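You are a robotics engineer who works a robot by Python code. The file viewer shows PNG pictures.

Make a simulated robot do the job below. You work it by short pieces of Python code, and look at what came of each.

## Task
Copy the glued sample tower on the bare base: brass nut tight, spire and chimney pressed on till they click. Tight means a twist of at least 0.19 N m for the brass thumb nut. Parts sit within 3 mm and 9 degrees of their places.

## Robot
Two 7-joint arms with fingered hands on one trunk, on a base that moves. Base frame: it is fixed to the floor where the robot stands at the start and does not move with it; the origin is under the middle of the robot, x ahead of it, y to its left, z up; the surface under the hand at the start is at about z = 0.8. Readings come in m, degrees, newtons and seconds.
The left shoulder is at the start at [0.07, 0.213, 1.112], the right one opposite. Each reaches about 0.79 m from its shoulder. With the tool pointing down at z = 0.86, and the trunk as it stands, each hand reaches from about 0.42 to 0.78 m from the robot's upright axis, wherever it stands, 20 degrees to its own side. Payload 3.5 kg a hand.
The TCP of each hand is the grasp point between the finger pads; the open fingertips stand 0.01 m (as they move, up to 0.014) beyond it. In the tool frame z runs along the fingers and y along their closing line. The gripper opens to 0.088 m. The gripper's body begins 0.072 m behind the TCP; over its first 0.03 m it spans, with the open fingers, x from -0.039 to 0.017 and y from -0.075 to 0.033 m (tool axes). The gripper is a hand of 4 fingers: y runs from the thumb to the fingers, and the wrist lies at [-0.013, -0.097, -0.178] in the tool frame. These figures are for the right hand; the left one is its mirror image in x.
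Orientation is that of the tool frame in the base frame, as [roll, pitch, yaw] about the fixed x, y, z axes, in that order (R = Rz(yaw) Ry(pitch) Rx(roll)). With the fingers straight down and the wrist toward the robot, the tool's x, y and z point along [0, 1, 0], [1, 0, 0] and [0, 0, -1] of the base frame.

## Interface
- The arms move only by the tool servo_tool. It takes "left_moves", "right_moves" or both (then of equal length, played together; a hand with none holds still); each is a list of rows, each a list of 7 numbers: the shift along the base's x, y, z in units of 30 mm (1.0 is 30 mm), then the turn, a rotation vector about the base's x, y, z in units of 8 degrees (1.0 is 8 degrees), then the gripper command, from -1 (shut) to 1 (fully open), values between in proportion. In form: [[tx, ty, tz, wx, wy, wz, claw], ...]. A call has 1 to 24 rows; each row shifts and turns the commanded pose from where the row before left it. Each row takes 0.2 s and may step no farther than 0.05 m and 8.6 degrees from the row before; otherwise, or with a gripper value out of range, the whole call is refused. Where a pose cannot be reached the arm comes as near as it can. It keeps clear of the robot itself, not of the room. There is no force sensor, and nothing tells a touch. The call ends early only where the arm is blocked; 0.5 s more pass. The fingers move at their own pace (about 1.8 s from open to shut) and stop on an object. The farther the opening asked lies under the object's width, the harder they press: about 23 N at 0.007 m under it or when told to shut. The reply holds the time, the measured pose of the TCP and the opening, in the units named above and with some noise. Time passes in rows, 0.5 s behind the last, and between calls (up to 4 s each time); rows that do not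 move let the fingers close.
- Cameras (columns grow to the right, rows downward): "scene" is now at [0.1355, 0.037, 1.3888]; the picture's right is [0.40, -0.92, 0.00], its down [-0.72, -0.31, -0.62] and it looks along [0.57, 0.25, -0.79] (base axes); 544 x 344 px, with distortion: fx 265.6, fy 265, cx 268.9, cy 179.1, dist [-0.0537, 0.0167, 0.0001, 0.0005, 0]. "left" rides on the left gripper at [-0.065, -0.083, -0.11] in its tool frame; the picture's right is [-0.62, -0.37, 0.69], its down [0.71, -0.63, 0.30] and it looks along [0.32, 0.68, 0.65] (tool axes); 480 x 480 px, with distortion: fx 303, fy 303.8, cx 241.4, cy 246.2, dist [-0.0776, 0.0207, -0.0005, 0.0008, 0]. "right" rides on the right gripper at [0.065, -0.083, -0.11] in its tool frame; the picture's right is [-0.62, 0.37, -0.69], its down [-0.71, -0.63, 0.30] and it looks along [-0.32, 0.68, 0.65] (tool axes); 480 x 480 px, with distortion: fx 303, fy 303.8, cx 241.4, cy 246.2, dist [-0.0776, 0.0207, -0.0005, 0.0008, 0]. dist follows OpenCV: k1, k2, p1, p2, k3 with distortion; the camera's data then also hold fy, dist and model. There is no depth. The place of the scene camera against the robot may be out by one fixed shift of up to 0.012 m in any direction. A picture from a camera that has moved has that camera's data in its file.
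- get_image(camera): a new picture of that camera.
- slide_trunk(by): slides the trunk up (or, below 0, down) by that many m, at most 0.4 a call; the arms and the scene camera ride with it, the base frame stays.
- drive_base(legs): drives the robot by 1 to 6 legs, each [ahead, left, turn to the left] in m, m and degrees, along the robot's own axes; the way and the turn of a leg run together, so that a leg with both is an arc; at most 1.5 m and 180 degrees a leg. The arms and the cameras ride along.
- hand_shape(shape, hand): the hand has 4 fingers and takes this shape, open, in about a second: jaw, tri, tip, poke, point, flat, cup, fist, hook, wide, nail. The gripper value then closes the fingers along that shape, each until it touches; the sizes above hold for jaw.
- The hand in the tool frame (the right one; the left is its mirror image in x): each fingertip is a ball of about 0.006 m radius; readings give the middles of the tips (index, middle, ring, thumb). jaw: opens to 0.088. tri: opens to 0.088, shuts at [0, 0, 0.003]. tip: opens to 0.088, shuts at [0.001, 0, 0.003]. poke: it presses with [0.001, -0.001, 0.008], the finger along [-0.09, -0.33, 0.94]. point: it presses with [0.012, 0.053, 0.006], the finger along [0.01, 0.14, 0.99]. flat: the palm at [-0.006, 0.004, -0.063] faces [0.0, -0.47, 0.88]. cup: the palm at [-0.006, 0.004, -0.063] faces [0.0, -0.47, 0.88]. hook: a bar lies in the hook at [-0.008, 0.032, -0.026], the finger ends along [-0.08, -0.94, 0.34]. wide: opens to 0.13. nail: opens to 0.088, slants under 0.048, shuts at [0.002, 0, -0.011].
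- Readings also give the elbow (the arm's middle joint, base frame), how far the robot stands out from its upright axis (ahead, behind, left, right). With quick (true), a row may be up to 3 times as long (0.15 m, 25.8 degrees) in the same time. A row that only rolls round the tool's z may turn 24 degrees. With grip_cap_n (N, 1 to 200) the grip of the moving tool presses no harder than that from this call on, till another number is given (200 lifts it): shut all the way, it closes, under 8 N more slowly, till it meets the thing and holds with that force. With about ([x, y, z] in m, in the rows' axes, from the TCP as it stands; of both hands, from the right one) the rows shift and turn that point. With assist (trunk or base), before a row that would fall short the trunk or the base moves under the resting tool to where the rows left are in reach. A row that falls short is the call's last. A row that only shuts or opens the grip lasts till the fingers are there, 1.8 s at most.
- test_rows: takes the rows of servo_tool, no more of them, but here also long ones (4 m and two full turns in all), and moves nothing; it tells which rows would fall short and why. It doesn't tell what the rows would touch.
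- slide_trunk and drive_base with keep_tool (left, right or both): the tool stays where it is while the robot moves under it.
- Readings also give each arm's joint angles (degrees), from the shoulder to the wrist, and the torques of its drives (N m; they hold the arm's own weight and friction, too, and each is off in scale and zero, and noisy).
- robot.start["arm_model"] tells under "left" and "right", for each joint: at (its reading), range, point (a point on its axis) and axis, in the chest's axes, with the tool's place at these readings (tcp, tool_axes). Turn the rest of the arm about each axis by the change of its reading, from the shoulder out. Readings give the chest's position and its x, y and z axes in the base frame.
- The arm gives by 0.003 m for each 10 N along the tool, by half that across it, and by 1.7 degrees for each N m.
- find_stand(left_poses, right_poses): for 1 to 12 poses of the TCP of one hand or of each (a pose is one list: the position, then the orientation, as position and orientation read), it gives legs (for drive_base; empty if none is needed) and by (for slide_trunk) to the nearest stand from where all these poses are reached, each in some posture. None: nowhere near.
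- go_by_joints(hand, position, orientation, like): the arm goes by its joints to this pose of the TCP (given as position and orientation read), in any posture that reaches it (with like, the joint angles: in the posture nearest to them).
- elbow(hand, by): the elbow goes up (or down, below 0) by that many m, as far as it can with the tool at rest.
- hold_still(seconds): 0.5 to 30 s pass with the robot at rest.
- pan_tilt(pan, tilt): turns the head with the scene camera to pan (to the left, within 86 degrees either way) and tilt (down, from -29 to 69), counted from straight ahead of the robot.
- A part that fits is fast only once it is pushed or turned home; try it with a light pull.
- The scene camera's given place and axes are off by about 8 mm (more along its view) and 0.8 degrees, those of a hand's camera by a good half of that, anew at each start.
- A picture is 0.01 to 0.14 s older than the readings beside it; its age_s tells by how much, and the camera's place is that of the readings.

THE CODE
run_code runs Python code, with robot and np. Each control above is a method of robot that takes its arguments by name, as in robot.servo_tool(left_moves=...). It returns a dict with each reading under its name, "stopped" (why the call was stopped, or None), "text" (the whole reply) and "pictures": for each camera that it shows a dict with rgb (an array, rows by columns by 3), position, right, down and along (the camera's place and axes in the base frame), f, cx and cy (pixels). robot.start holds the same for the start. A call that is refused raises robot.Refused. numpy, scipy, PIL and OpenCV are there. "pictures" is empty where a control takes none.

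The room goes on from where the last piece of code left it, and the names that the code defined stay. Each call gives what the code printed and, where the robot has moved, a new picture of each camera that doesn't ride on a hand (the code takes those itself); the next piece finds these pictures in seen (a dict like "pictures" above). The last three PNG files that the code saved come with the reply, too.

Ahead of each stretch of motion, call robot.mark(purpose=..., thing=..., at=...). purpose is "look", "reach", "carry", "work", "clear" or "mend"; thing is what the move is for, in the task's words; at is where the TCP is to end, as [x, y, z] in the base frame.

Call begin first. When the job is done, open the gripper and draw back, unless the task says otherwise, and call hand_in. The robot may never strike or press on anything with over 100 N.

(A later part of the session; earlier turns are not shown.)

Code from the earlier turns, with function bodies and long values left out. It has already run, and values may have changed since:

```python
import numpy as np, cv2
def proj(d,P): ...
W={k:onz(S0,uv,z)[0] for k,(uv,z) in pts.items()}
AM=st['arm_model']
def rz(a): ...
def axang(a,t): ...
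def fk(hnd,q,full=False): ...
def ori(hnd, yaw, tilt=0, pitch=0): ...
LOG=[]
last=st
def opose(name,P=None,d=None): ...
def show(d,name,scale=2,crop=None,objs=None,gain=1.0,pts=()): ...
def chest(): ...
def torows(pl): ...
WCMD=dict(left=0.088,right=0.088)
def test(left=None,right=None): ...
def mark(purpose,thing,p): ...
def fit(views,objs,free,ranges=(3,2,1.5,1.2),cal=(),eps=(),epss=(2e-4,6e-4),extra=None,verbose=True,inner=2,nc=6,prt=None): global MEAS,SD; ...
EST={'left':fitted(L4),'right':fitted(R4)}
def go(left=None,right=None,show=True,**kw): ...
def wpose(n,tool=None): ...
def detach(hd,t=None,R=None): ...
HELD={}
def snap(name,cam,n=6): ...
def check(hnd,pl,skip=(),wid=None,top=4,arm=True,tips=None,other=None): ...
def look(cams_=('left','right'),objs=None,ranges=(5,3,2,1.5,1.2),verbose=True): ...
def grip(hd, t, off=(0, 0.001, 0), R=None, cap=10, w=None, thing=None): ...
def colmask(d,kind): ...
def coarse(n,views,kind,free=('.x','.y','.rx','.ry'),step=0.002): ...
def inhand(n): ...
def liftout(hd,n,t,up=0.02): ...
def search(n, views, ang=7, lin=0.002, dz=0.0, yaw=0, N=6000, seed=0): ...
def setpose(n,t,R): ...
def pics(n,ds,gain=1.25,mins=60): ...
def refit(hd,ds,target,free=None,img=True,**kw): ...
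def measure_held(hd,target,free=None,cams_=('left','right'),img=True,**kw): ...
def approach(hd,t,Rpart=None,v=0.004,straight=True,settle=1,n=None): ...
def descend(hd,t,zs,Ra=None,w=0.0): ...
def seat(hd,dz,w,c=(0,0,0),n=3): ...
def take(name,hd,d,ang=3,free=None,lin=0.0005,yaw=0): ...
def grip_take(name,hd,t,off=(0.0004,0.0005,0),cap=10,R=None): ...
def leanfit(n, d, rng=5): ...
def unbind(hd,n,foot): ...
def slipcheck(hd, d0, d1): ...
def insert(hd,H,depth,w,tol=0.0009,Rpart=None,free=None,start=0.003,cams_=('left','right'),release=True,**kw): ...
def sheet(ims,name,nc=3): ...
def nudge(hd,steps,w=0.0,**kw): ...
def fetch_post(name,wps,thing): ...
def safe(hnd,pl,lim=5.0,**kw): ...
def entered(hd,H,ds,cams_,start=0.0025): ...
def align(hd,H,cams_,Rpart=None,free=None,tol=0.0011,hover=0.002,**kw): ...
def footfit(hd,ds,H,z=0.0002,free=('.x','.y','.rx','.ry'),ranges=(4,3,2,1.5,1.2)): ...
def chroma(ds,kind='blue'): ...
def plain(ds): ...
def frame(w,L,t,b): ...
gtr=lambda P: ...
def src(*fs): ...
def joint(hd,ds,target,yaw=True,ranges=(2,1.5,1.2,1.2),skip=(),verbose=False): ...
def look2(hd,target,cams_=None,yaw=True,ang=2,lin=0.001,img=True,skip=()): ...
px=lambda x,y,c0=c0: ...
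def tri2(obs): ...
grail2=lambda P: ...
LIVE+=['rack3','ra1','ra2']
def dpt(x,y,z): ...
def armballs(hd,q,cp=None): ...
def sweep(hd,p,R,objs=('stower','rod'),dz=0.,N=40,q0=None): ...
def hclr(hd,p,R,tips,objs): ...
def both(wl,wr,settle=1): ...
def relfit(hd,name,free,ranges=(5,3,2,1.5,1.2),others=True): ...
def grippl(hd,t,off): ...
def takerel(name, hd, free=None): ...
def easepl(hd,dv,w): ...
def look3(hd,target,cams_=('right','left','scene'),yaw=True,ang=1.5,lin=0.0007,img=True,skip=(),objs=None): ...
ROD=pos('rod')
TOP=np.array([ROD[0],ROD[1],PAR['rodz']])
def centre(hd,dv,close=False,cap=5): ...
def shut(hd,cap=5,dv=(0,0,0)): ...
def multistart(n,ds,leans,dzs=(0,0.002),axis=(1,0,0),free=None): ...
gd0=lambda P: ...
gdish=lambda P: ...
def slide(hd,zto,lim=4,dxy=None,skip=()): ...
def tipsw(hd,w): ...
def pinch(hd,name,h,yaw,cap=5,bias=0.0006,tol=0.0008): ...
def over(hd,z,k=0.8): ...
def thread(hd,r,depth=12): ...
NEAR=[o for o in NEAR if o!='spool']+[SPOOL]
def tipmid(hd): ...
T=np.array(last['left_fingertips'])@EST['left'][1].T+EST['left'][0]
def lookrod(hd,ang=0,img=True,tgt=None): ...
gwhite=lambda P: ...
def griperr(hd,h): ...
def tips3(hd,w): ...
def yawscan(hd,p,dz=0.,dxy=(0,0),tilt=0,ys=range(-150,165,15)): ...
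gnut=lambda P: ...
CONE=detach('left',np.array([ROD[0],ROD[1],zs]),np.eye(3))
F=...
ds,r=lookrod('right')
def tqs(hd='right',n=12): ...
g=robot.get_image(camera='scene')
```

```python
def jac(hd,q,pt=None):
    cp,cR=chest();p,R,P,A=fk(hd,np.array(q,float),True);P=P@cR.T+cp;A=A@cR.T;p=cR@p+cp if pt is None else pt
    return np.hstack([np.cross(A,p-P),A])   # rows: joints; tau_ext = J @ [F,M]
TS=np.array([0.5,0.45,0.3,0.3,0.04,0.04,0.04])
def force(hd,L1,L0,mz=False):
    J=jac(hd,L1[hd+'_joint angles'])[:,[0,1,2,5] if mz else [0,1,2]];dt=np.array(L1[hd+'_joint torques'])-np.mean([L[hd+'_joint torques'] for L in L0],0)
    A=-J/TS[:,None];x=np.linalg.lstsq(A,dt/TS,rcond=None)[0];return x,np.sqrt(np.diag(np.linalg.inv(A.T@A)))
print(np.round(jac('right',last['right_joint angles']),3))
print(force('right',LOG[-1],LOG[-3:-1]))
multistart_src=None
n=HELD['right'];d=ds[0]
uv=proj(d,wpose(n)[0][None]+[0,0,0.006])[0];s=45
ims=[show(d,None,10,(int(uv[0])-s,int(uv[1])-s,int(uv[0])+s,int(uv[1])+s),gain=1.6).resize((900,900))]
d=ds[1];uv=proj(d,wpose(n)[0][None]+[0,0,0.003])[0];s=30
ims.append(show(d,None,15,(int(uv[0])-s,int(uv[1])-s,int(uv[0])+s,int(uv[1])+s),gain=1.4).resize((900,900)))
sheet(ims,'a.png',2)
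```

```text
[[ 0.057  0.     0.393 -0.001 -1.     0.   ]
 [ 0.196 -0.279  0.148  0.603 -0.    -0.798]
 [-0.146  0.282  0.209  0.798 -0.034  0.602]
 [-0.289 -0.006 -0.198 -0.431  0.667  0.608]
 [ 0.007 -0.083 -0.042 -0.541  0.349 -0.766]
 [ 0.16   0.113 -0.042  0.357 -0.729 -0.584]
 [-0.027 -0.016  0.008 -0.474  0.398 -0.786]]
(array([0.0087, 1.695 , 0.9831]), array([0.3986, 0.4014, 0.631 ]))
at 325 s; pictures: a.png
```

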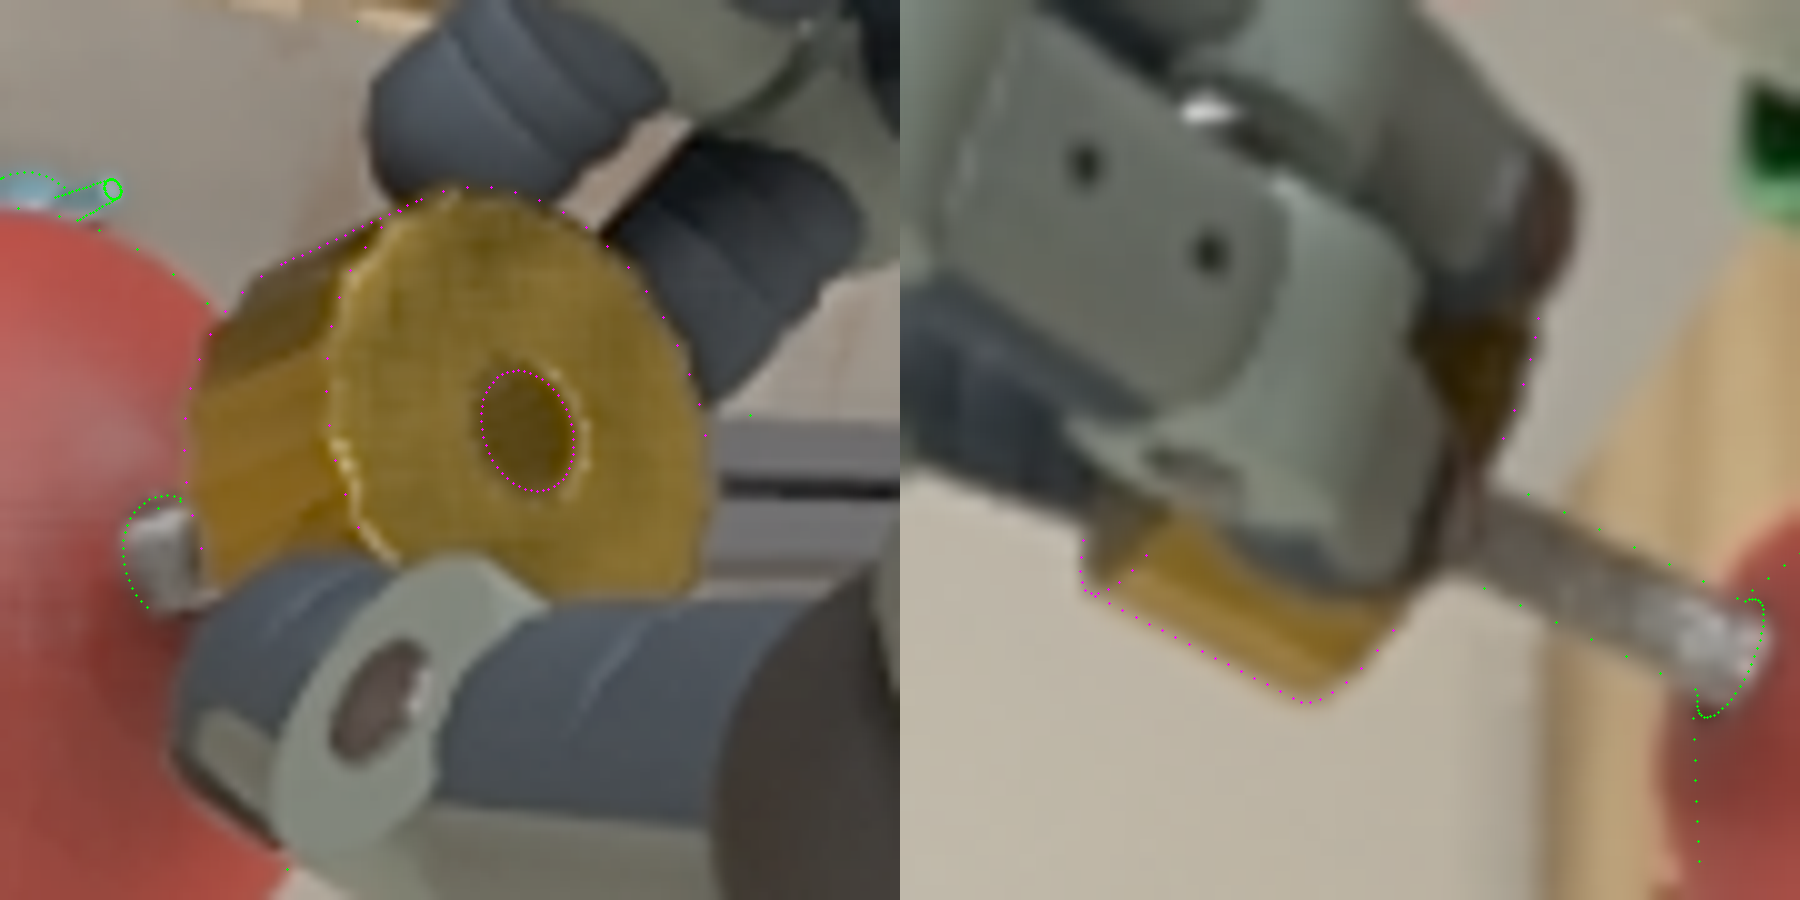

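```python
L0=LOG[-3:-1]
nudge('right',[(0.2,0.3,-1.0),(0,0,-1.0),(0,0,-1.0)])
print(force('right',LOG[-1],L0)[0],last['right_fingertips'])
ds,r=lookrod('right'); print(r*1e3)
```

```text
t 326.1 right at [0.4957 0.0352 1.0487] err mm [-1.42 -0.7  -0.11] deg [0.   0.06 0.05] w 0.0209 q [126.8, 1.8, 48.0, 64.5, 5.5, -85.0, -109.4]
[-1.037   0.8126  1.2841] [[0.0073, 0.0157, 0.0029], [-0.0075, 0.0163, 0.0032], [-0.0213, -0.0037, -0.0546], [-0.0001, -0.0171, 0.0026]]
med|r| R160:0.24/106 L160:0.07/42 S160:0.20/100

nut_1 rel mm [ 0.01 -0.18 -6.34] tilt [ 0.73 -1.52] yaw 83.19
in hand [-1.24  0.14 10.56] [ 0.74 -0.26] tq [18.75, 1.7, 1.93, -4.58, -0.42, -0.09, 0.03]
[ 0.0082 -0.1768 -6.342 ]
at 326 s; pictures: scene, a.png
```

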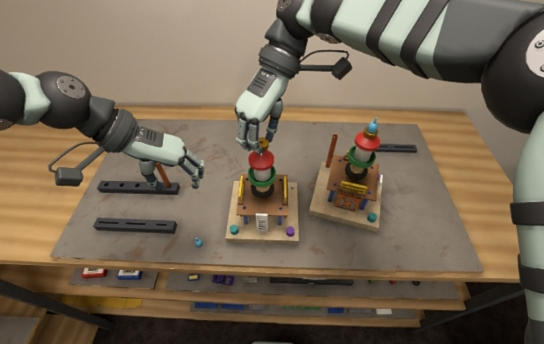

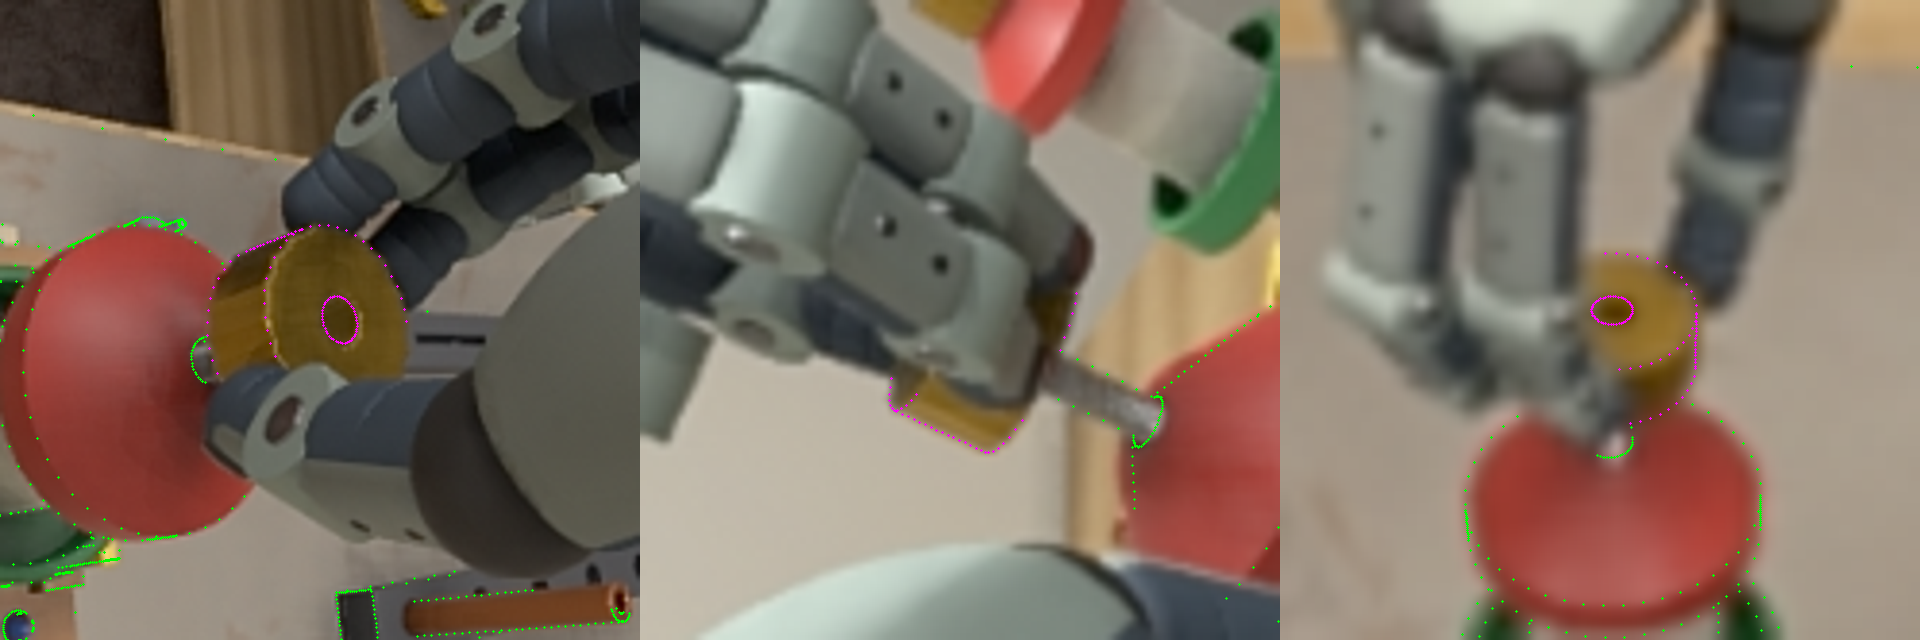

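```python
nudge('right',[(0,0,-1.3),(0,0,-1.4),(0,0,-1.3)])
print(force('right',LOG[-1],L0)[0],last['right_fingertips'])
ds,r=lookrod('right'); print(r*1e3)
```

```text
t 327.0 right at [0.4976 0.0362 1.0434] err mm [-0.24  0.84 -2.37] deg [ 0.04  0.07 -0.16] w 0.021 q [126.6, 1.8, 47.8, 65.0, 5.4, -84.3, -109.5]
[-0.3352 -0.248   0.2493] [[0.0073, 0.0157, 0.0029], [-0.0072, 0.0153, 0.003], [-0.0213, -0.0037, -0.0546], [-0.0001, -0.0171, 0.0026]]
med|r| R161:0.22/104 L161:0.10/41 S161:0.39/99

nut_1 rel mm [  0.19  -0.09 -10.59] tilt [ 0.62 -1.2 ] yaw 83.16
in hand [-1.18 -0.29 10.4 ] [ 0.53 -0.02] tq [19.19, 1.62, 2.69, -4.46, -0.55, -0.13, 0.0]
[  0.1924  -0.0936 -10.59  ]
at 327 s; pictures: scene, a.png
```

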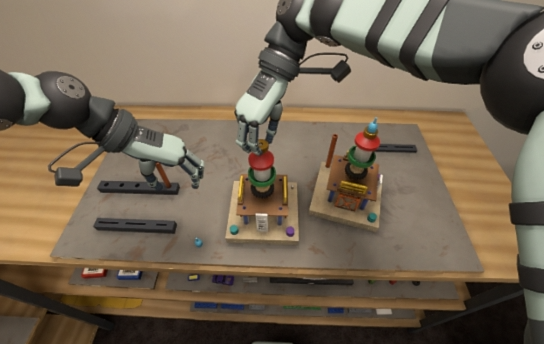

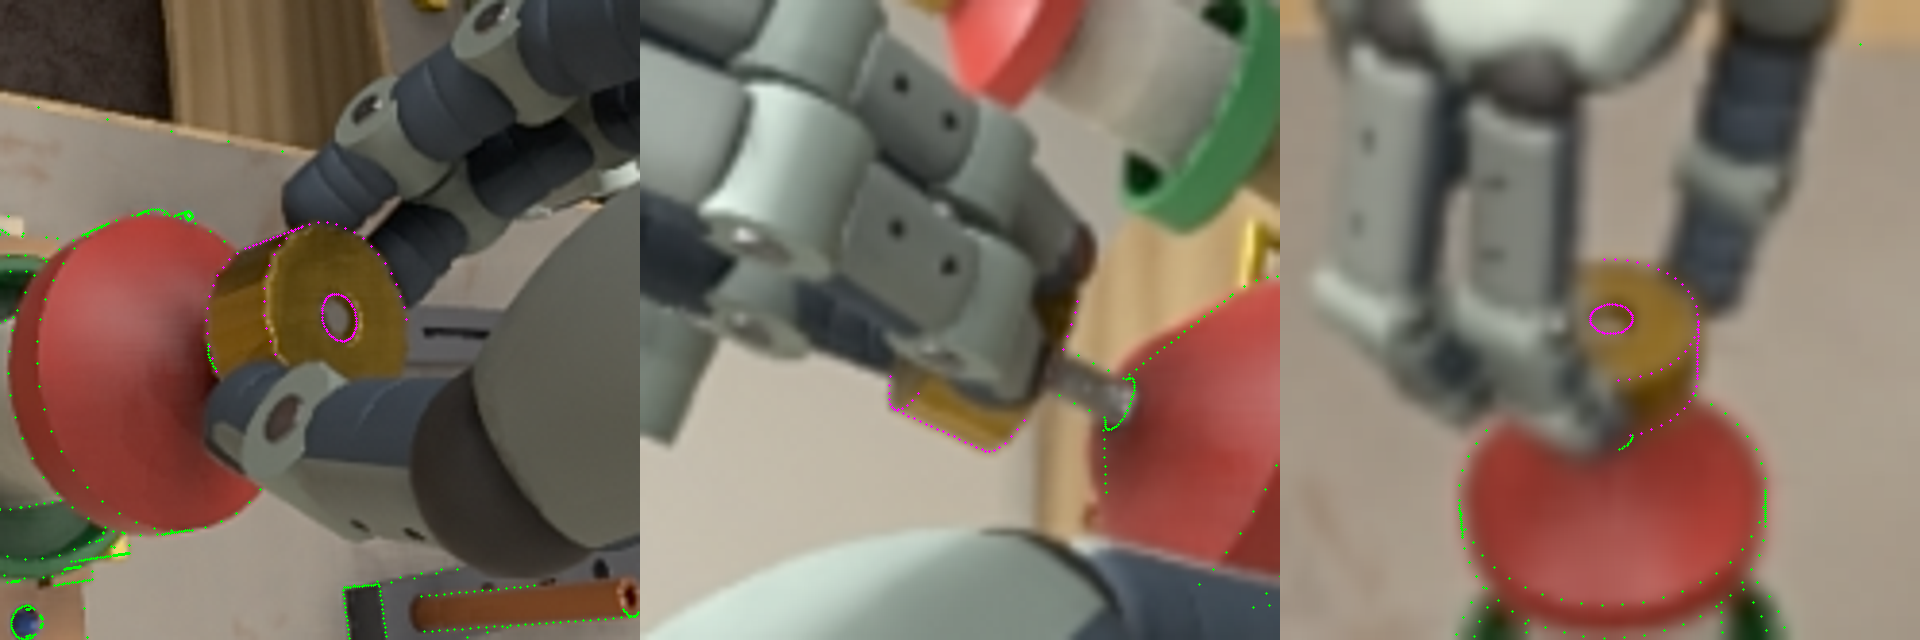

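```python
nudge('right',[(-0.1,0,-1.6),(0,0,-1.8),(0,0,-1.6)])
print(force('right',LOG[-1],L0)[0],last['right_fingertips'])
ds,r=lookrod('right'); print(r*1e3)
```

```text
t 327.9 right at [0.4973 0.0359 1.0387] err mm [-0.32  0.14 -1.73] deg [ 0.02  0.15 -0.03] w 0.021 q [126.2, 1.7, 47.5, 65.4, 5.2, -83.7, -109.7]
[-0.5854  0.0792 -1.2332] [[0.0073, 0.0157, 0.0029], [-0.0072, 0.0153, 0.003], [-0.0213, -0.0037, -0.0546], [-0.0001, -0.0171, 0.0026]]
med|r| R162:0.25/89 L162:0.15/41 S162:0.36/85

nut_1 rel mm [  0.02   0.11 -15.71] tilt [ 0.59 -1.18] yaw 83.19
in hand [-1.14 -0.29 10.41] [0.54 0.02] tq [19.28, 1.46, 2.37, -5.28, -0.62, -0.2, 0.04]
[  0.017    0.1112 -15.7051]
at 328 s; pictures: scene, a.png
```

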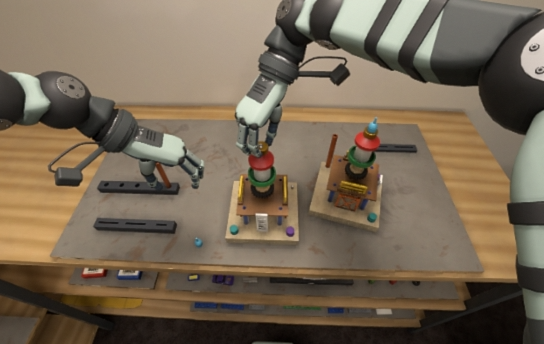

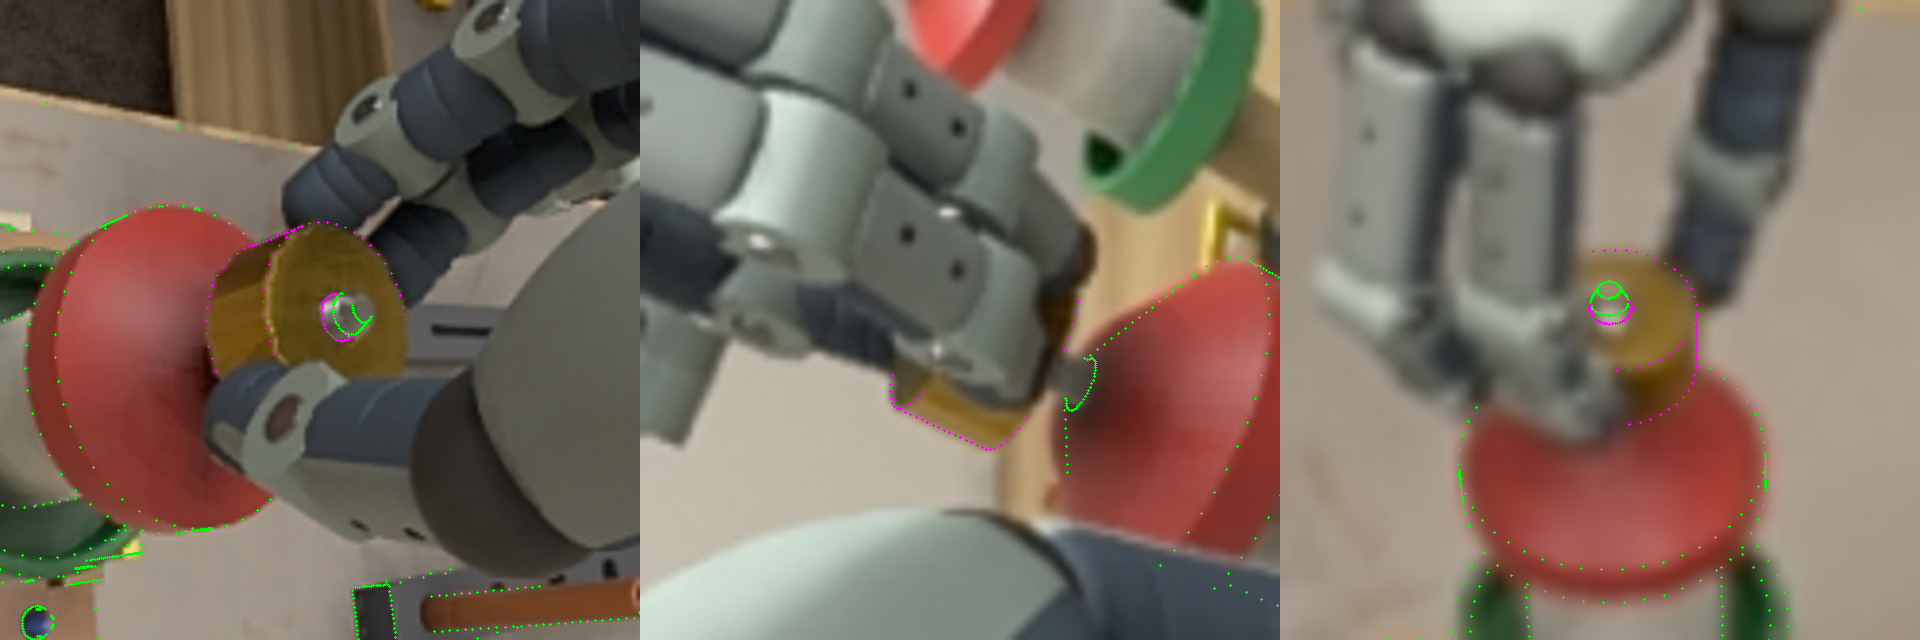

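```python
L0=LOG[-2:]
nudge('right',[(0,0,-1.4),(0,0,-1.4),(0,0,-1.2)])
print(force('right',LOG[-1],L0)[0],last['right_fingertips'])
ds,r=lookrod('right'); print(r*1e3)
```

```text
t 328.7 right at [0.4968 0.0365 1.0361] err mm [-0.8   0.42 -0.22] deg [ 0.05  0.01 -0.  ] w 0.0215 q [126.2, 1.8, 47.4, 66.1, 5.1, -83.0, -109.7]
[ 1.9012 -0.0399  2.5523] [[0.0071, 0.014, 0.0037], [-0.0072, 0.0153, 0.003], [-0.0213, -0.0037, -0.0546], [-0.0001, -0.0171, 0.0026]]
med|r| R163:0.23/89 L163:0.17/39 S163:0.26/84

nut_1 rel mm [ -0.04   0.12 -19.12] tilt [0.47 0.07] yaw 83.20
in hand [-1.13 -0.78 10.1 ] [-0.33  0.91] tq [18.31, 1.88, 2.33, -3.2, -0.5, -0.33, 0.15]
[ -0.0436   0.1188 -19.1249]
at 329 s; pictures: scene, a.png
```

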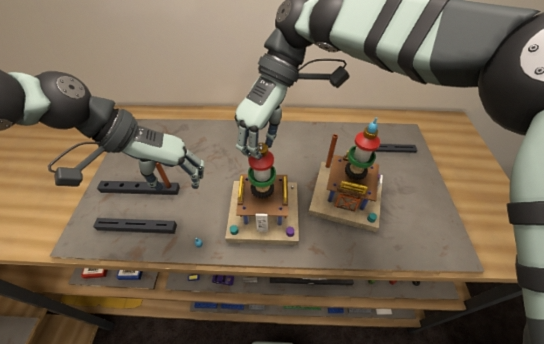

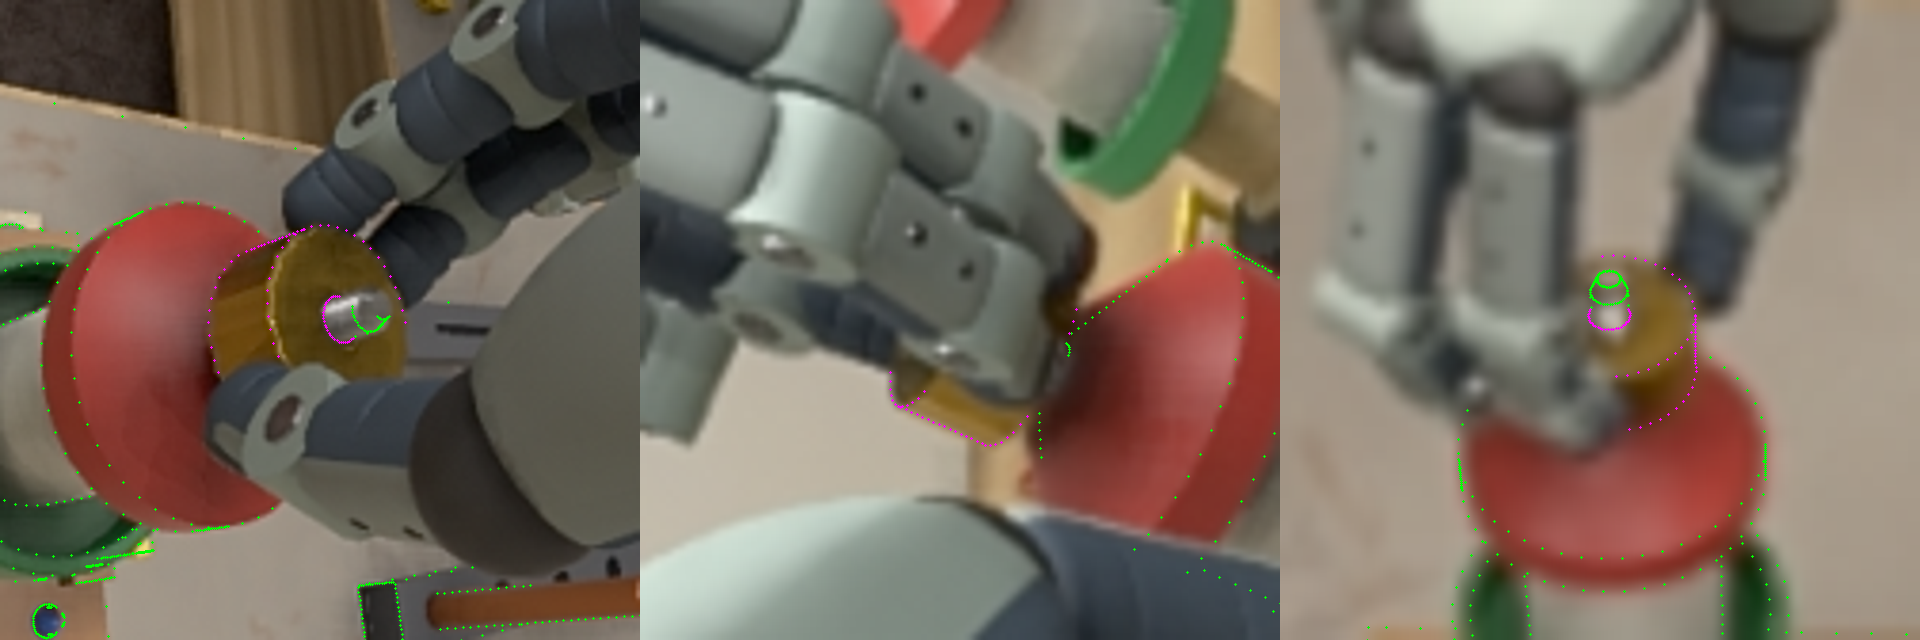

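```python
def yawof(R): return np.degrees(np.arctan2(R[1,1],R[0,1]))
def arc(hd,dy,dz=0.,dxy=(0,0),w=0.,rate=8.,ax=None,start=None,n=None):
    p,R=EST[hd] if start is None else start[:2];c=np.array([*(ROD[:2] if ax is None else ax),0.]);N=n or max(2,int(np.ceil(abs(dy)/rate+0.7)))
    wt=np.ones(N)
    if N>2: wt[0]=0.65;wt[-1]=0.65
    U=np.cumsum(wt)/wt.sum();w0=WCMD[hd] if start is None or len(start)<3 else start[2]
    return [(p,R,w0)]+[(c+rz(dy*u)@(p-c)+u*np.array([dxy[0],dxy[1],dz]),rz(dy*u)@R,w) for u in U]
print(yawof(EST['right'][1]))
pl=arc('right',-50,dz=-0.0004,dxy=(0.0002,0))
safe('right',pl,2,top=4,skip=('rod',CONE))
mark('work','brass nut',pl[-1][0])
go(right=pl)
print(last['right_fingertips'])
ds,r=lookrod('right'); print(r*1e3, 'tool',EST['right'][0],yawof(EST['right'][1]),'fit-plan',(EST['right'][0]-pl[-1][0])*1e3)
```

```text
140.12417174788715
right rows 7 margin 26 err 0.0000 [('white_2', 23.5, 6, 'part'), ('dish_2', 65.4, 6, 'part'), ('spool_2', 67.5, 6, 'part'), ('OTHER', 85.2, 2, 26)]
t 330.5 right at [0.4947 0.0375 1.035 ] err mm [-2.77  0.04 -1.14] deg [-0.29  0.   -0.05] w 0.0195 q [130.8, 18.6, 59.5, 93.3, 23.2, -40.1, -78.1]
[[0.008, 0.0131, 0.0026], [-0.0071, 0.0162, 0.0036], [-0.0213, -0.0037, -0.0546], [-0.0001, -0.0171, 0.0026]]
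med|r| R164:0.25/88 L164:0.17/43 S164:0.21/87

nut_1 rel mm [  0.14   0.2  -19.31] tilt [-0.  -0.7] yaw 33.82
in hand [-1.59 -0.18  9.72] [-0.    0.46] tq [15.06, -0.62, 2.98, -2.0, -0.26, -0.4, 0.16]
[  0.1389   0.2026 -19.3141] tool [0.4969 0.0369 1.036 ] 90.74161391149799 fit-plan [-0.5914 -0.501  -0.1802]
at 330 s; pictures: scene, a.png
```

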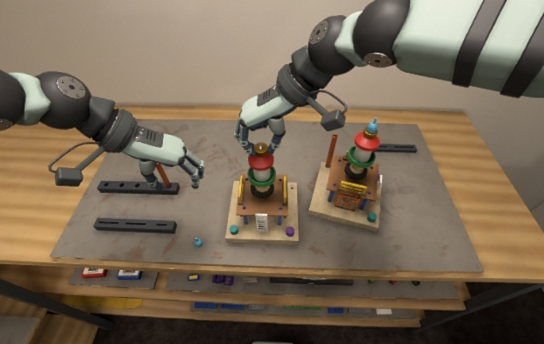

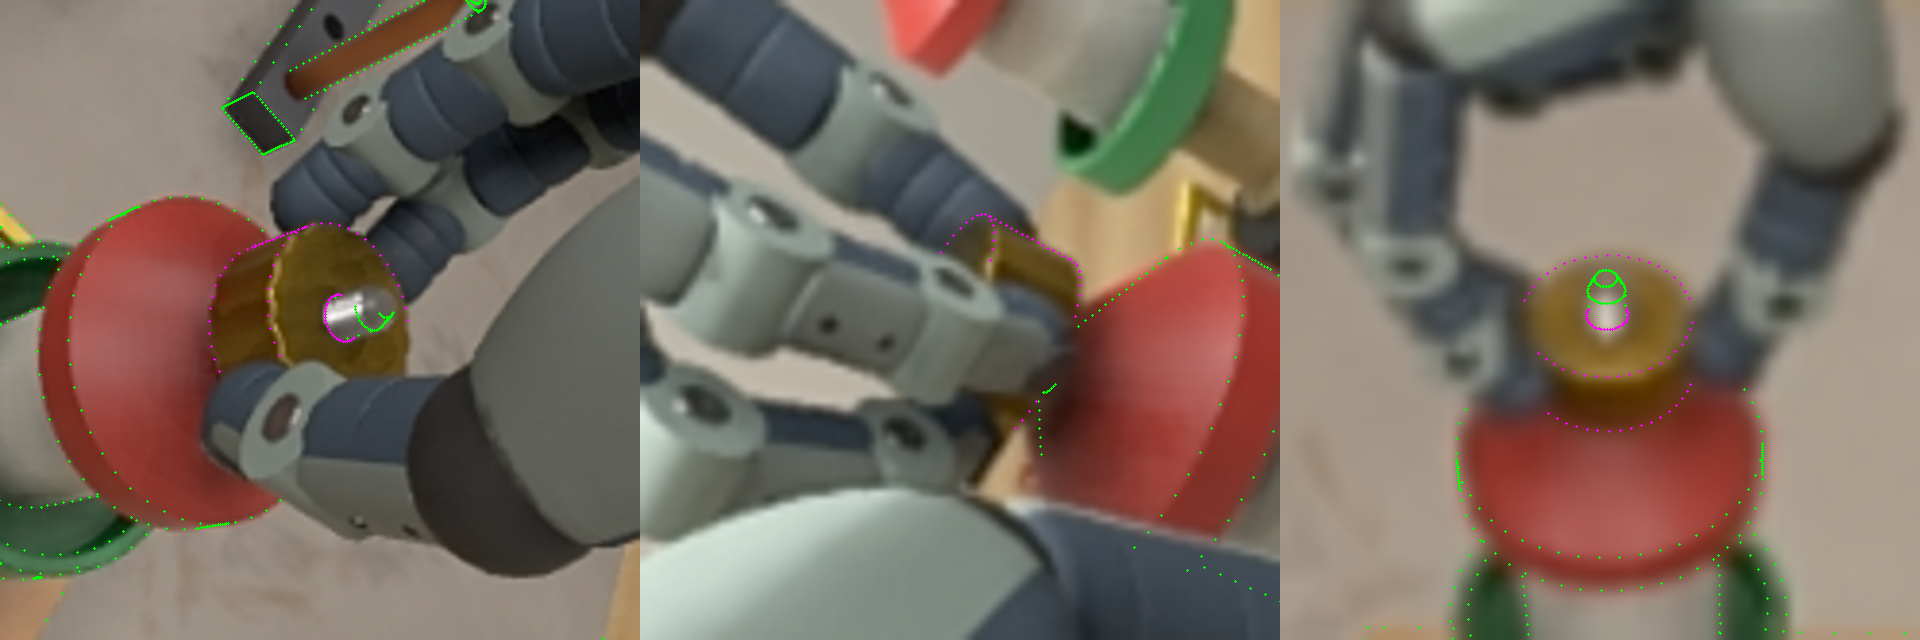

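```python
def gfeat(hd,q,j):
    m=AM[hd];R=np.eye(3);t=np.zeros(3);P=[];A=[];Rs=[]
    for i in range(7):
        P.append(R@m['P'][i]+t);A.append(R@m['A'][i]);Ri=axang(m['A'][i],np.radians(q[i]-m['at'][i]));ti=m['P'][i]-Ri@m['P'][i];t=R@ti+t;R=R@Ri;Rs.append(R)
    f=[1.]
    for k in range(j,7): f+=list(np.cross(A[j],Rs[k].T)[:,2])
    return np.array(f)
GM={}
def gfit(hd,tmax,bad=()):
    S=[];sg=np.zeros(7);qp=None
    for L in LOG:
        if hd+'_joint torques' not in L: continue
        q=np.array(L[hd+'_joint angles'])
        if qp is not None: sg=np.where(np.abs(q-qp)>0.25,np.sign(q-qp),sg)
        qp=q
        if L['clock']<=tmax: S.append((q,np.array(L[hd+'_joint torques']),sg.copy()))
    GM[hd]=[];out=[]
    for j in range(7):
        X=np.array([np.r_[gfeat(hd,s[0],j),s[2][j]] for s in S]);y=np.array([s[1][j] for s in S]);w=np.ones(len(y))
        for it in range(12):
            c=np.linalg.solve((X.T*w)@X+1e-3*np.eye(X.shape[1]),(X.T*w)@y);r_=y-X@c;s_=1.48*np.median(np.abs(r_));w=1/(1+(r_/(2*s_))**2)
        GM[hd].append((c,s_));out.append((round(s_,3),round(c[-1],3)))
    print(hd,len(S),out)
gfit('right',324.0);gfit('left',1e9)
def resid(hd,L,sg=None):
    q=np.array(L[hd+'_joint angles']);sg=np.zeros(7) if sg is None else sg
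    return np.array([L[hd+'_joint torques'][j]-np.r_[gfeat(hd,q,j),sg[j]]@GM[hd][j][0] for j in range(7)])
def wrench(hd,Ls,pri=(30,30,30,0.03,0.03,0.5)):
    Ls=Ls if isinstance(Ls,list) else [Ls];dt=np.mean([resid(hd,L) for L in Ls],0);s=np.array([np.hypot(g[1],g[0][-1]) for g in GM[hd]])
    A=-jac(hd,Ls[-1][hd+'_joint angles'])/s[:,None];H=A.T@A+np.diag(1/np.array(pri,float)**2);x=np.linalg.solve(H,A.T@(dt/s))
    return x,np.sqrt(np.diag(np.linalg.inv(H)))
for L in LOG[-10:]:
    x,s=wrench('right',L);print(L['clock'],np.round(resid('right',L),2),np.round(x,2))
print(np.round(s,2))
```

```text
right 162 [(np.float64(0.306), np.float64(0.094)), (np.float64(0.304), np.float64(-0.038)), (np.float64(0.192), np.float64(0.003)), (np.float64(0.266), np.float64(-0.029)), (np.float64(0.037), np.float64(0.01)), (np.float64(0.036), np.float64(0.007)), (np.float64(0.032), np.float64(-0.0))]
left 168 [(np.float64(0.479), np.float64(-0.031)), (np.float64(0.371), np.float64(-0.02)), (np.float64(0.087), np.float64(-0.01)), (np.float64(0.127), np.float64(0.005)), (np.float64(0.024), np.float64(0.001)), (np.float64(0.031), np.float64(-0.002)), (np.float64(0.014), np.float64(0.002))]
318.6 [ 0.1  -0.07  0.26 -0.3  -0.04 -0.   -0.04] [-0.16  0.25 -0.65  0.   -0.   -0.04]
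319.8 [-0.54 -0.21  0.4   0.17 -0.04 -0.02 -0.01] [ 0.16 -0.65  0.52  0.    0.   -0.01]
323.2 [ 0.04 -0.74  0.01  0.04 -0.01  0.01  0.03] [ 0.56 -0.61  0.37  0.01  0.    0.03]
323.9 [-0.25  0.47 -0.04  0.29 -0.05  0.01 -0.03] [-0.14  0.02  0.19 -0.01 -0.   -0.04]
325.2 [-0.87  0.08 -0.56  0.11  0.17 -0.13  0.1 ] [ 0.62  1.05  1.2  -0.   -0.    0.08]
326.1 [-0.56 -0.57 -0.67 -0.24  0.12  0.13 -0.06] [-0.86  0.51  1.84  0.01 -0.   -0.03]
327.0 [-0.13 -0.64  0.08 -0.14 -0.    0.09 -0.09] [-0.32 -0.41  0.77  0.    0.   -0.06]
327.9 [-0.08 -0.79 -0.25 -0.98 -0.07  0.02 -0.05] [-0.56 -0.04 -0.15  0.01 -0.   -0.07]
328.7 [-1.03 -0.36 -0.3   1.09  0.06 -0.11  0.06] [ 1.58 -0.24  2.2  -0.    0.    0.03]
330.5 [-1.89 -1.4  -0.85  1.71  0.56 -0.38  0.07] [1.99 0.01 4.62 0.01 0.01 0.08]
[0.25 0.39 0.51 0.03 0.03 0.04]
at 330 s; pictures: none, as the robot has not moved
```

```python
pl=arc('right',-100,dz=0.0,dxy=(0.0002,0))
safe('right',pl,2,top=4,skip=('rod',CONE));test(None,pl)
mark('work','brass nut',pl[-1][0])
go(right=pl)
print(last['right_fingertips'],np.round(wrench('right',last)[0],2))
ds,r=lookrod('right'); print(r*1e3, 'tool',EST['right'][0],yawof(EST['right'][1]),'fit-plan',(EST['right'][0]-pl[-1][0])*1e3)
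```

```text
right rows 14 margin 15 err 0.0000 [('white_2', 23.6, 4, 'part'), ('OTHER', 58.2, 13, 67), ('dish_2', 65.7, 1, 'part'), ('spool_2', 67.6, 1, 'part')]
right every row is in reach
right fingertips at the last pose, as now bent (base frame): [[0.459, 0.236, 1.033], [0.464, 0.222, 1.033], [0.447, 0.204, 1.091], [0.43, 0.222, 1.034]]
t 333.5 right at [0.5    0.039  1.0363] err mm [1.04 0.84 0.25] deg [ 0.3   0.11 -0.64] w 0.0193 q [142.6, -4.9, 66.7, 99.7, 69.1, -12.0, 20.9]
[[0.008, 0.0131, 0.0026], [-0.0079, 0.0147, 0.0028], [-0.0213, -0.0037, -0.0546], [0.001, -0.0172, 0.002]] [-2.15 -0.11  1.68  0.    0.    0.13]
med|r| R165:0.24/62 L165:0.32/75 S165:0.26/49

nut_1 rel mm [  0.46   0.11 -19.52] tilt [-0.08 -2.42] yaw -66.06
in hand [-1.07 -0.55  9.97] [-2.13  1.3 ] tq [13.34, 3.87, 1.43, -4.92, 0.33, 0.46, 0.21]
[  0.4578   0.1137 -19.5195] tool [0.4993 0.0378 1.0361] -9.153836594327672 fit-plan [ 0.3807 -0.3403  0.0549]
at 334 s; pictures: scene, a.png
```

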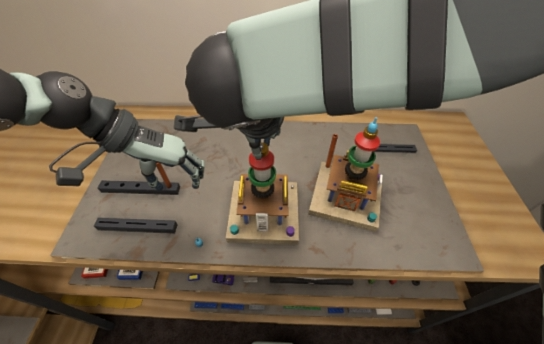

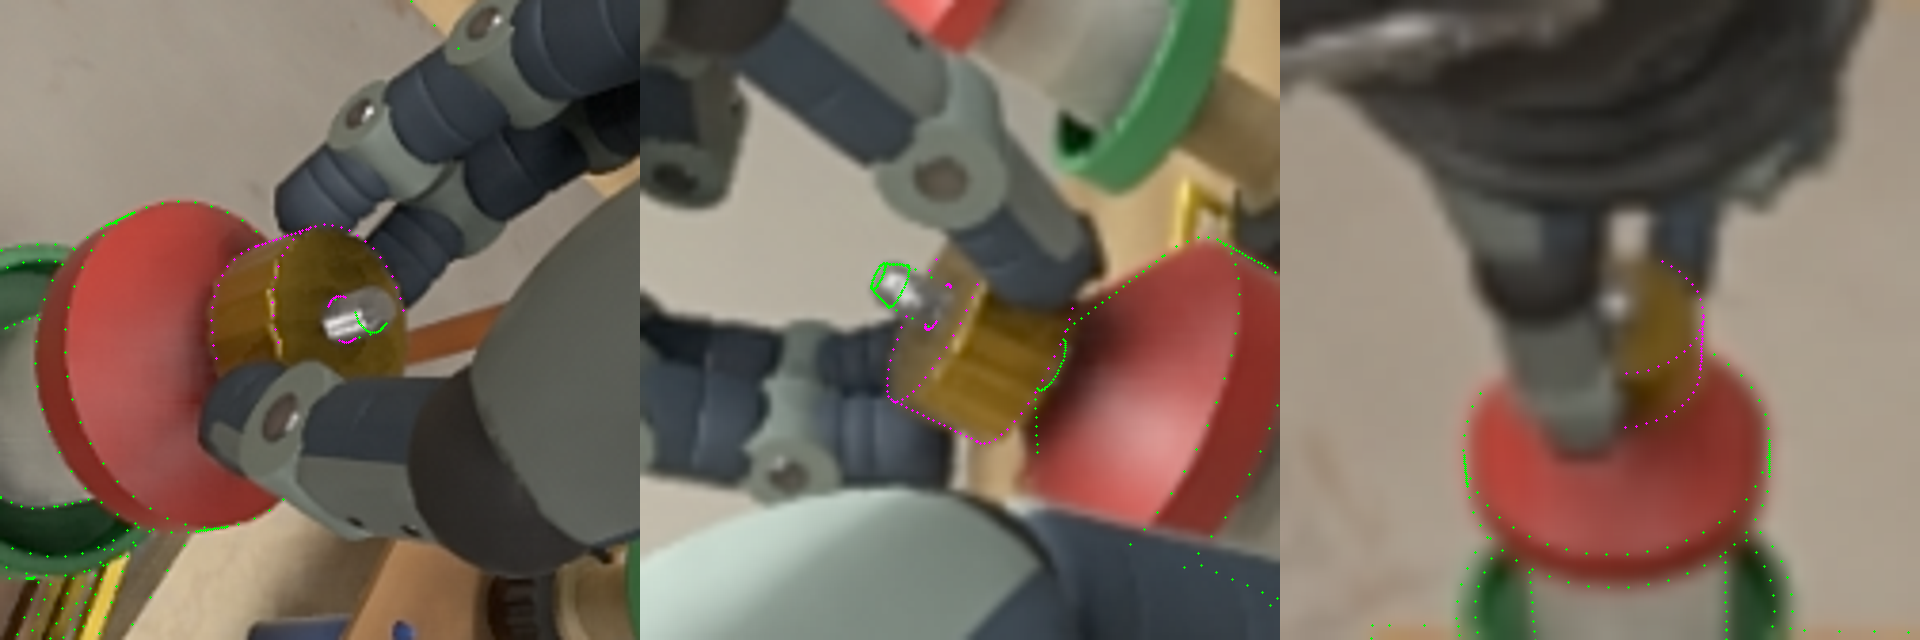

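```python
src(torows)
NZ=[(0.,-19.12),(-49.4,-19.31),(-149.3,-19.52)]
turned=-149.3
NUT=detach('right',np.array([ROD[0],ROD[1],TOP[2]-0.01952]),np.eye(3))
NC=np.array([-0.0012,-0.0003,0.0095])
def gripose(y,zb):
    R=ori('right',y);return np.array([ROD[0],ROD[1],zb])-R@NC,R
def back(y1,zb,w=0.037,w1=0.033):
    p,R=EST['right'];p1,R1=gripose(y1,zb);dy=y1-yawof(R);pl=[(p,R,0.),(p,R,w)]
    pm=(p+p1)/2;Ra=ori('right',yawof(R)+8);Rb=ori('right',y1-8);N=int(np.ceil((dy-16)/17.5))
    pl.append((pm,Ra,w))
    for i in range(1,N+1): pl.append((pm,ori('right',yawof(R)+8+(dy-16)*i/N),w))
    pl.append((p1,R1,w1));return pl
pl=back(145,TOP[2]-0.01952)
print(np.round(torows(pl),2))
check('right',pl,top=4,skip=('rod',));test(None,pl)
```

```text
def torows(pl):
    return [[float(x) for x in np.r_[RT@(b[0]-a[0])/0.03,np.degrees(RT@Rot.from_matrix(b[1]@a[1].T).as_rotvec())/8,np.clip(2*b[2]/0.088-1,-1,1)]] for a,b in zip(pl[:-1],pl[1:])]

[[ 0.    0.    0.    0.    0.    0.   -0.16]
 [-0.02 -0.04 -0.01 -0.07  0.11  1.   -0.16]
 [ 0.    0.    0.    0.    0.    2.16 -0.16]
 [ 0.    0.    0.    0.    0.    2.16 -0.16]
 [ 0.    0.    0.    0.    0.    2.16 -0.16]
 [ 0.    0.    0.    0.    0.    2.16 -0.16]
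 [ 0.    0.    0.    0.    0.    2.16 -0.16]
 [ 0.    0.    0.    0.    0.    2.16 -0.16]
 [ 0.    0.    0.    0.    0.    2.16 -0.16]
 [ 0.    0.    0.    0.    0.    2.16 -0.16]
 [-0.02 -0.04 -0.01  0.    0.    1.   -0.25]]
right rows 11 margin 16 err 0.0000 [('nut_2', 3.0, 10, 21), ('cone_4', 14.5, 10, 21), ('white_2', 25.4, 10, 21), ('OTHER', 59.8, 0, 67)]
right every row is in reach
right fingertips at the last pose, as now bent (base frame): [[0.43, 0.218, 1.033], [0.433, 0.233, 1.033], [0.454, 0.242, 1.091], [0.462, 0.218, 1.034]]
at 334 s; pictures: scene
```

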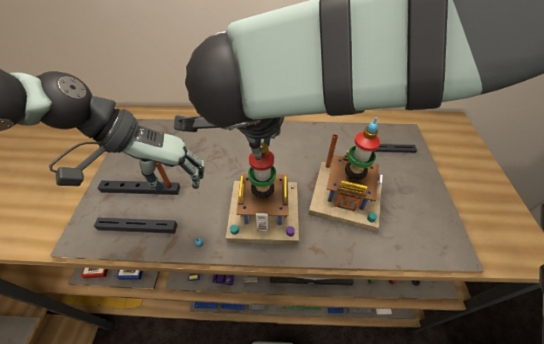

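```python
pl=back(145,TOP[2]-0.01952,0.037,0.037)
mark('work','brass nut',pl[-1][0])
go(right=pl[:2]);print('open baseline',np.round(resid('right',last),2),np.round(wrench('right',last)[0],2))
try:
    go(right=pl[1:])
except robot.Refused as e: print('refused',e)
print('baseline',np.round(resid('right',last),2),np.round(wrench('right',last)[0],2))
def looknut(img=True,free=('.x','.y','.z')):
    ds=look(('right','left','scene'),objs=[o for o in NEAR+['chim','rack3'] if o in LIVE and o!=NUT],verbose=False)
    fit(ds,[NUT],[NUT+k for k in free],ranges=(3,2,1.5,1.2),verbose=False)
    t=opose(NUT)[0];p,R=EST['right'];print('nut rel TOP',np.round((t-TOP)*1e3,2),'in tool',np.round(R.T@(t-p)*1e3,2),'yaw %.2f'%yawof(R))
    if img:
        c=t+[0,0,0.006];ims=[]
        for d in ds:
            uv=proj(d,c[None])[0];s=int(np.clip(0.04*290/np.linalg.norm(c-d['p']),25,100))
            ims.append(show(d,None,320/s,(int(uv[0])-s,int(uv[1])-s,int(uv[0])+s,int(uv[1])+s),gain=1.3).resize((640,640)))
        sheet(ims,'a.png',3)
    return ds
ds=looknut()
```

```text
t 334.9 right at [0.5007 0.0382 1.0342] err mm [ 1.39  0.36 -1.85] deg [-0.01  0.04 -0.55] w 0.0362 q [142.5, -5.0, 66.7, 99.6, 69.1, -11.9, 20.8]
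open baseline [-0.08  0.37 -0.5   0.59  0.03  0.01 -0.02] [-0.75  0.33  1.12 -0.01  0.   -0.03]
t 337.4 right at [0.4962 0.0364 1.0336] err mm [-1.22  0.44 -2.02] deg [-0.12 -0.06 -0.54] w 0.0363 q [126.6, -0.4, 45.9, 64.4, 5.3, -85.4, -113.8]
baseline [-1.21  0.15  0.17 -0.08  0.09  0.07  0.07] [ 0.4  -0.37  1.05 -0.01 -0.01  0.1 ]
nut rel TOP [ -0.04  -0.18 -19.27] in tool [-1.13 -0.79  8.36] yaw 144.45
at 337 s; pictures: scene, a.png
```

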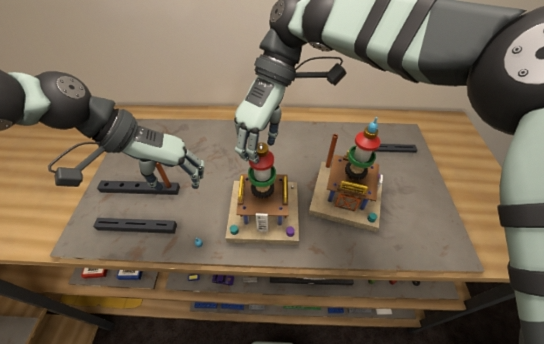

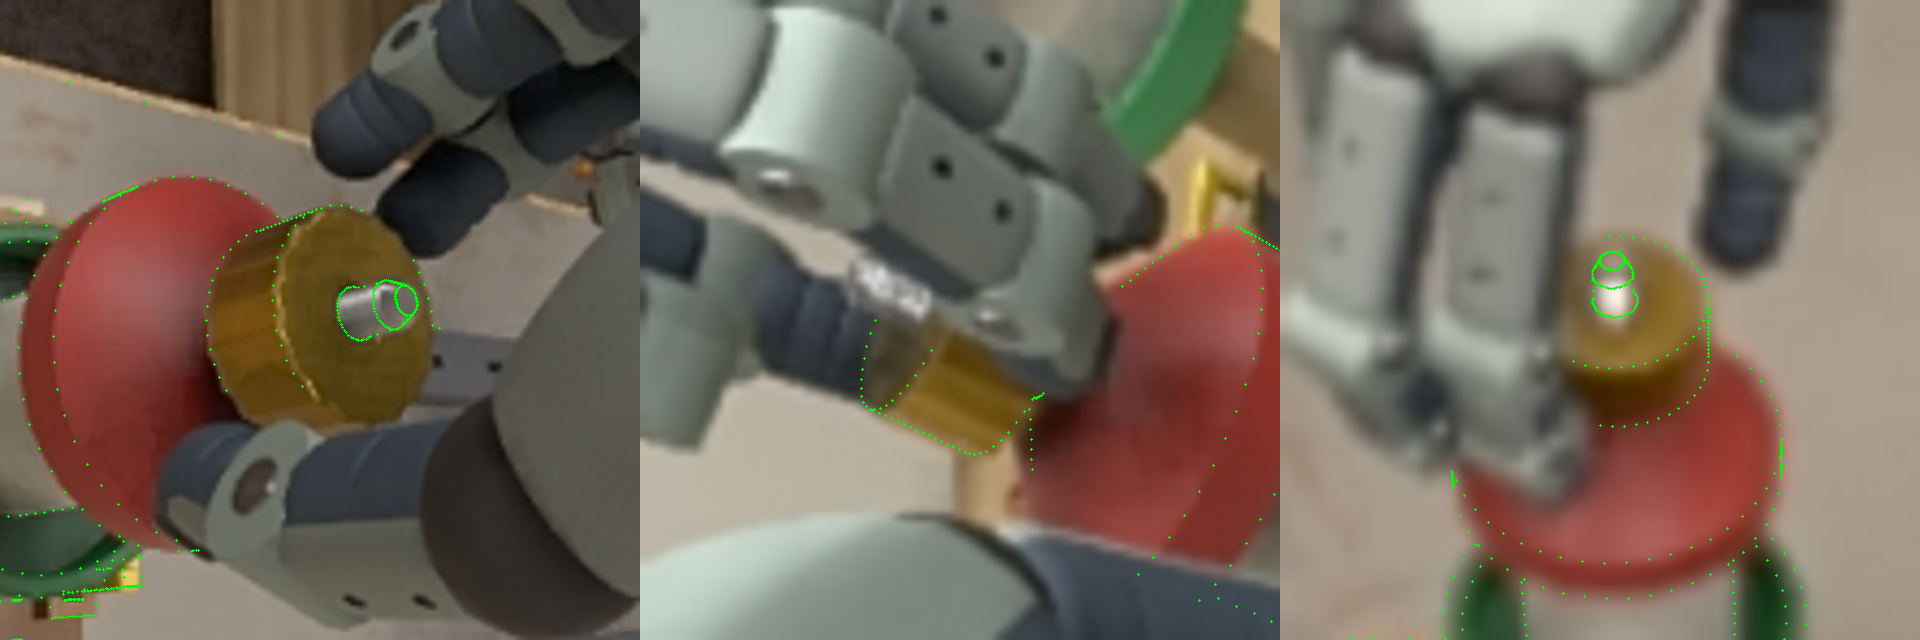

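```python
def stroke(y1=-10,dz=-0.0006,cap=8,zb=None,show=False):
    p,R=EST['right'];zb=opose(NUT)[0][2] if zb is None else zb;w=WCMD['right']
    q=np.array([ROD[0],ROD[1],zb])-R@NC;q=p+0.8*(q-p)
    pl=[(p,R,w)]+([(q,R,0.0)] if np.linalg.norm(q-p)>0.0004 else []);q=pl[-1][0];pl.append((q,R,0.))
    pl+=arc('right',y1-yawof(R),dz=dz,rate=8.3,start=(q,R,0.))[1:]
    mark('work','brass nut',pl[-1][0]);go(right=pl,grip_cap_n=cap,show=show)
    print('t',last['clock'],'w',last['right_grip_width'],'wrench',np.round(wrench('right',last)[0],2),'resid',np.round(resid('right',last),2))
    return y1-yawof(R)
dy=stroke(dz=-0.0008);turned+=dy
d1=look(('left','right'),objs=[o for o in NEAR+['chim','rack3'] if o in LIVE and o!=NUT],verbose=False)
fit(d1,[NUT],[NUT+'.z'],verbose=False);print('held nut z',(opose(NUT)[0]-TOP)*1e3,yawof(EST['right'][1]))
pl=back(145,opose(NUT)[0][2],0.037,0.037);mark('work','brass nut',pl[-1][0]);go(right=pl)
ds=looknut()
```

```text
t 343.0 w 0.0194 wrench [-1.34  1.47 -0.13 -0.01  0.   -0.04] resid [ 0.64  1.03 -0.92  0.52  0.38  0.2  -0.04]
held nut z [ -0.0376  -0.1823 -20.0558] -10.318381085580874
t 346.7 right at [0.498  0.0361 1.0349] err mm [ 0.56  0.12 -0.15] deg [ 0.15 -0.13  0.34] w 0.0361 q [126.2, -0.8, 46.0, 63.4, 5.7, -86.3, -114.9]
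nut rel TOP [ -0.05  -0.03 -19.82] in tool [ 0.42 -1.24 10.49] yaw 145.31
at 347 s; pictures: scene, a.png
```

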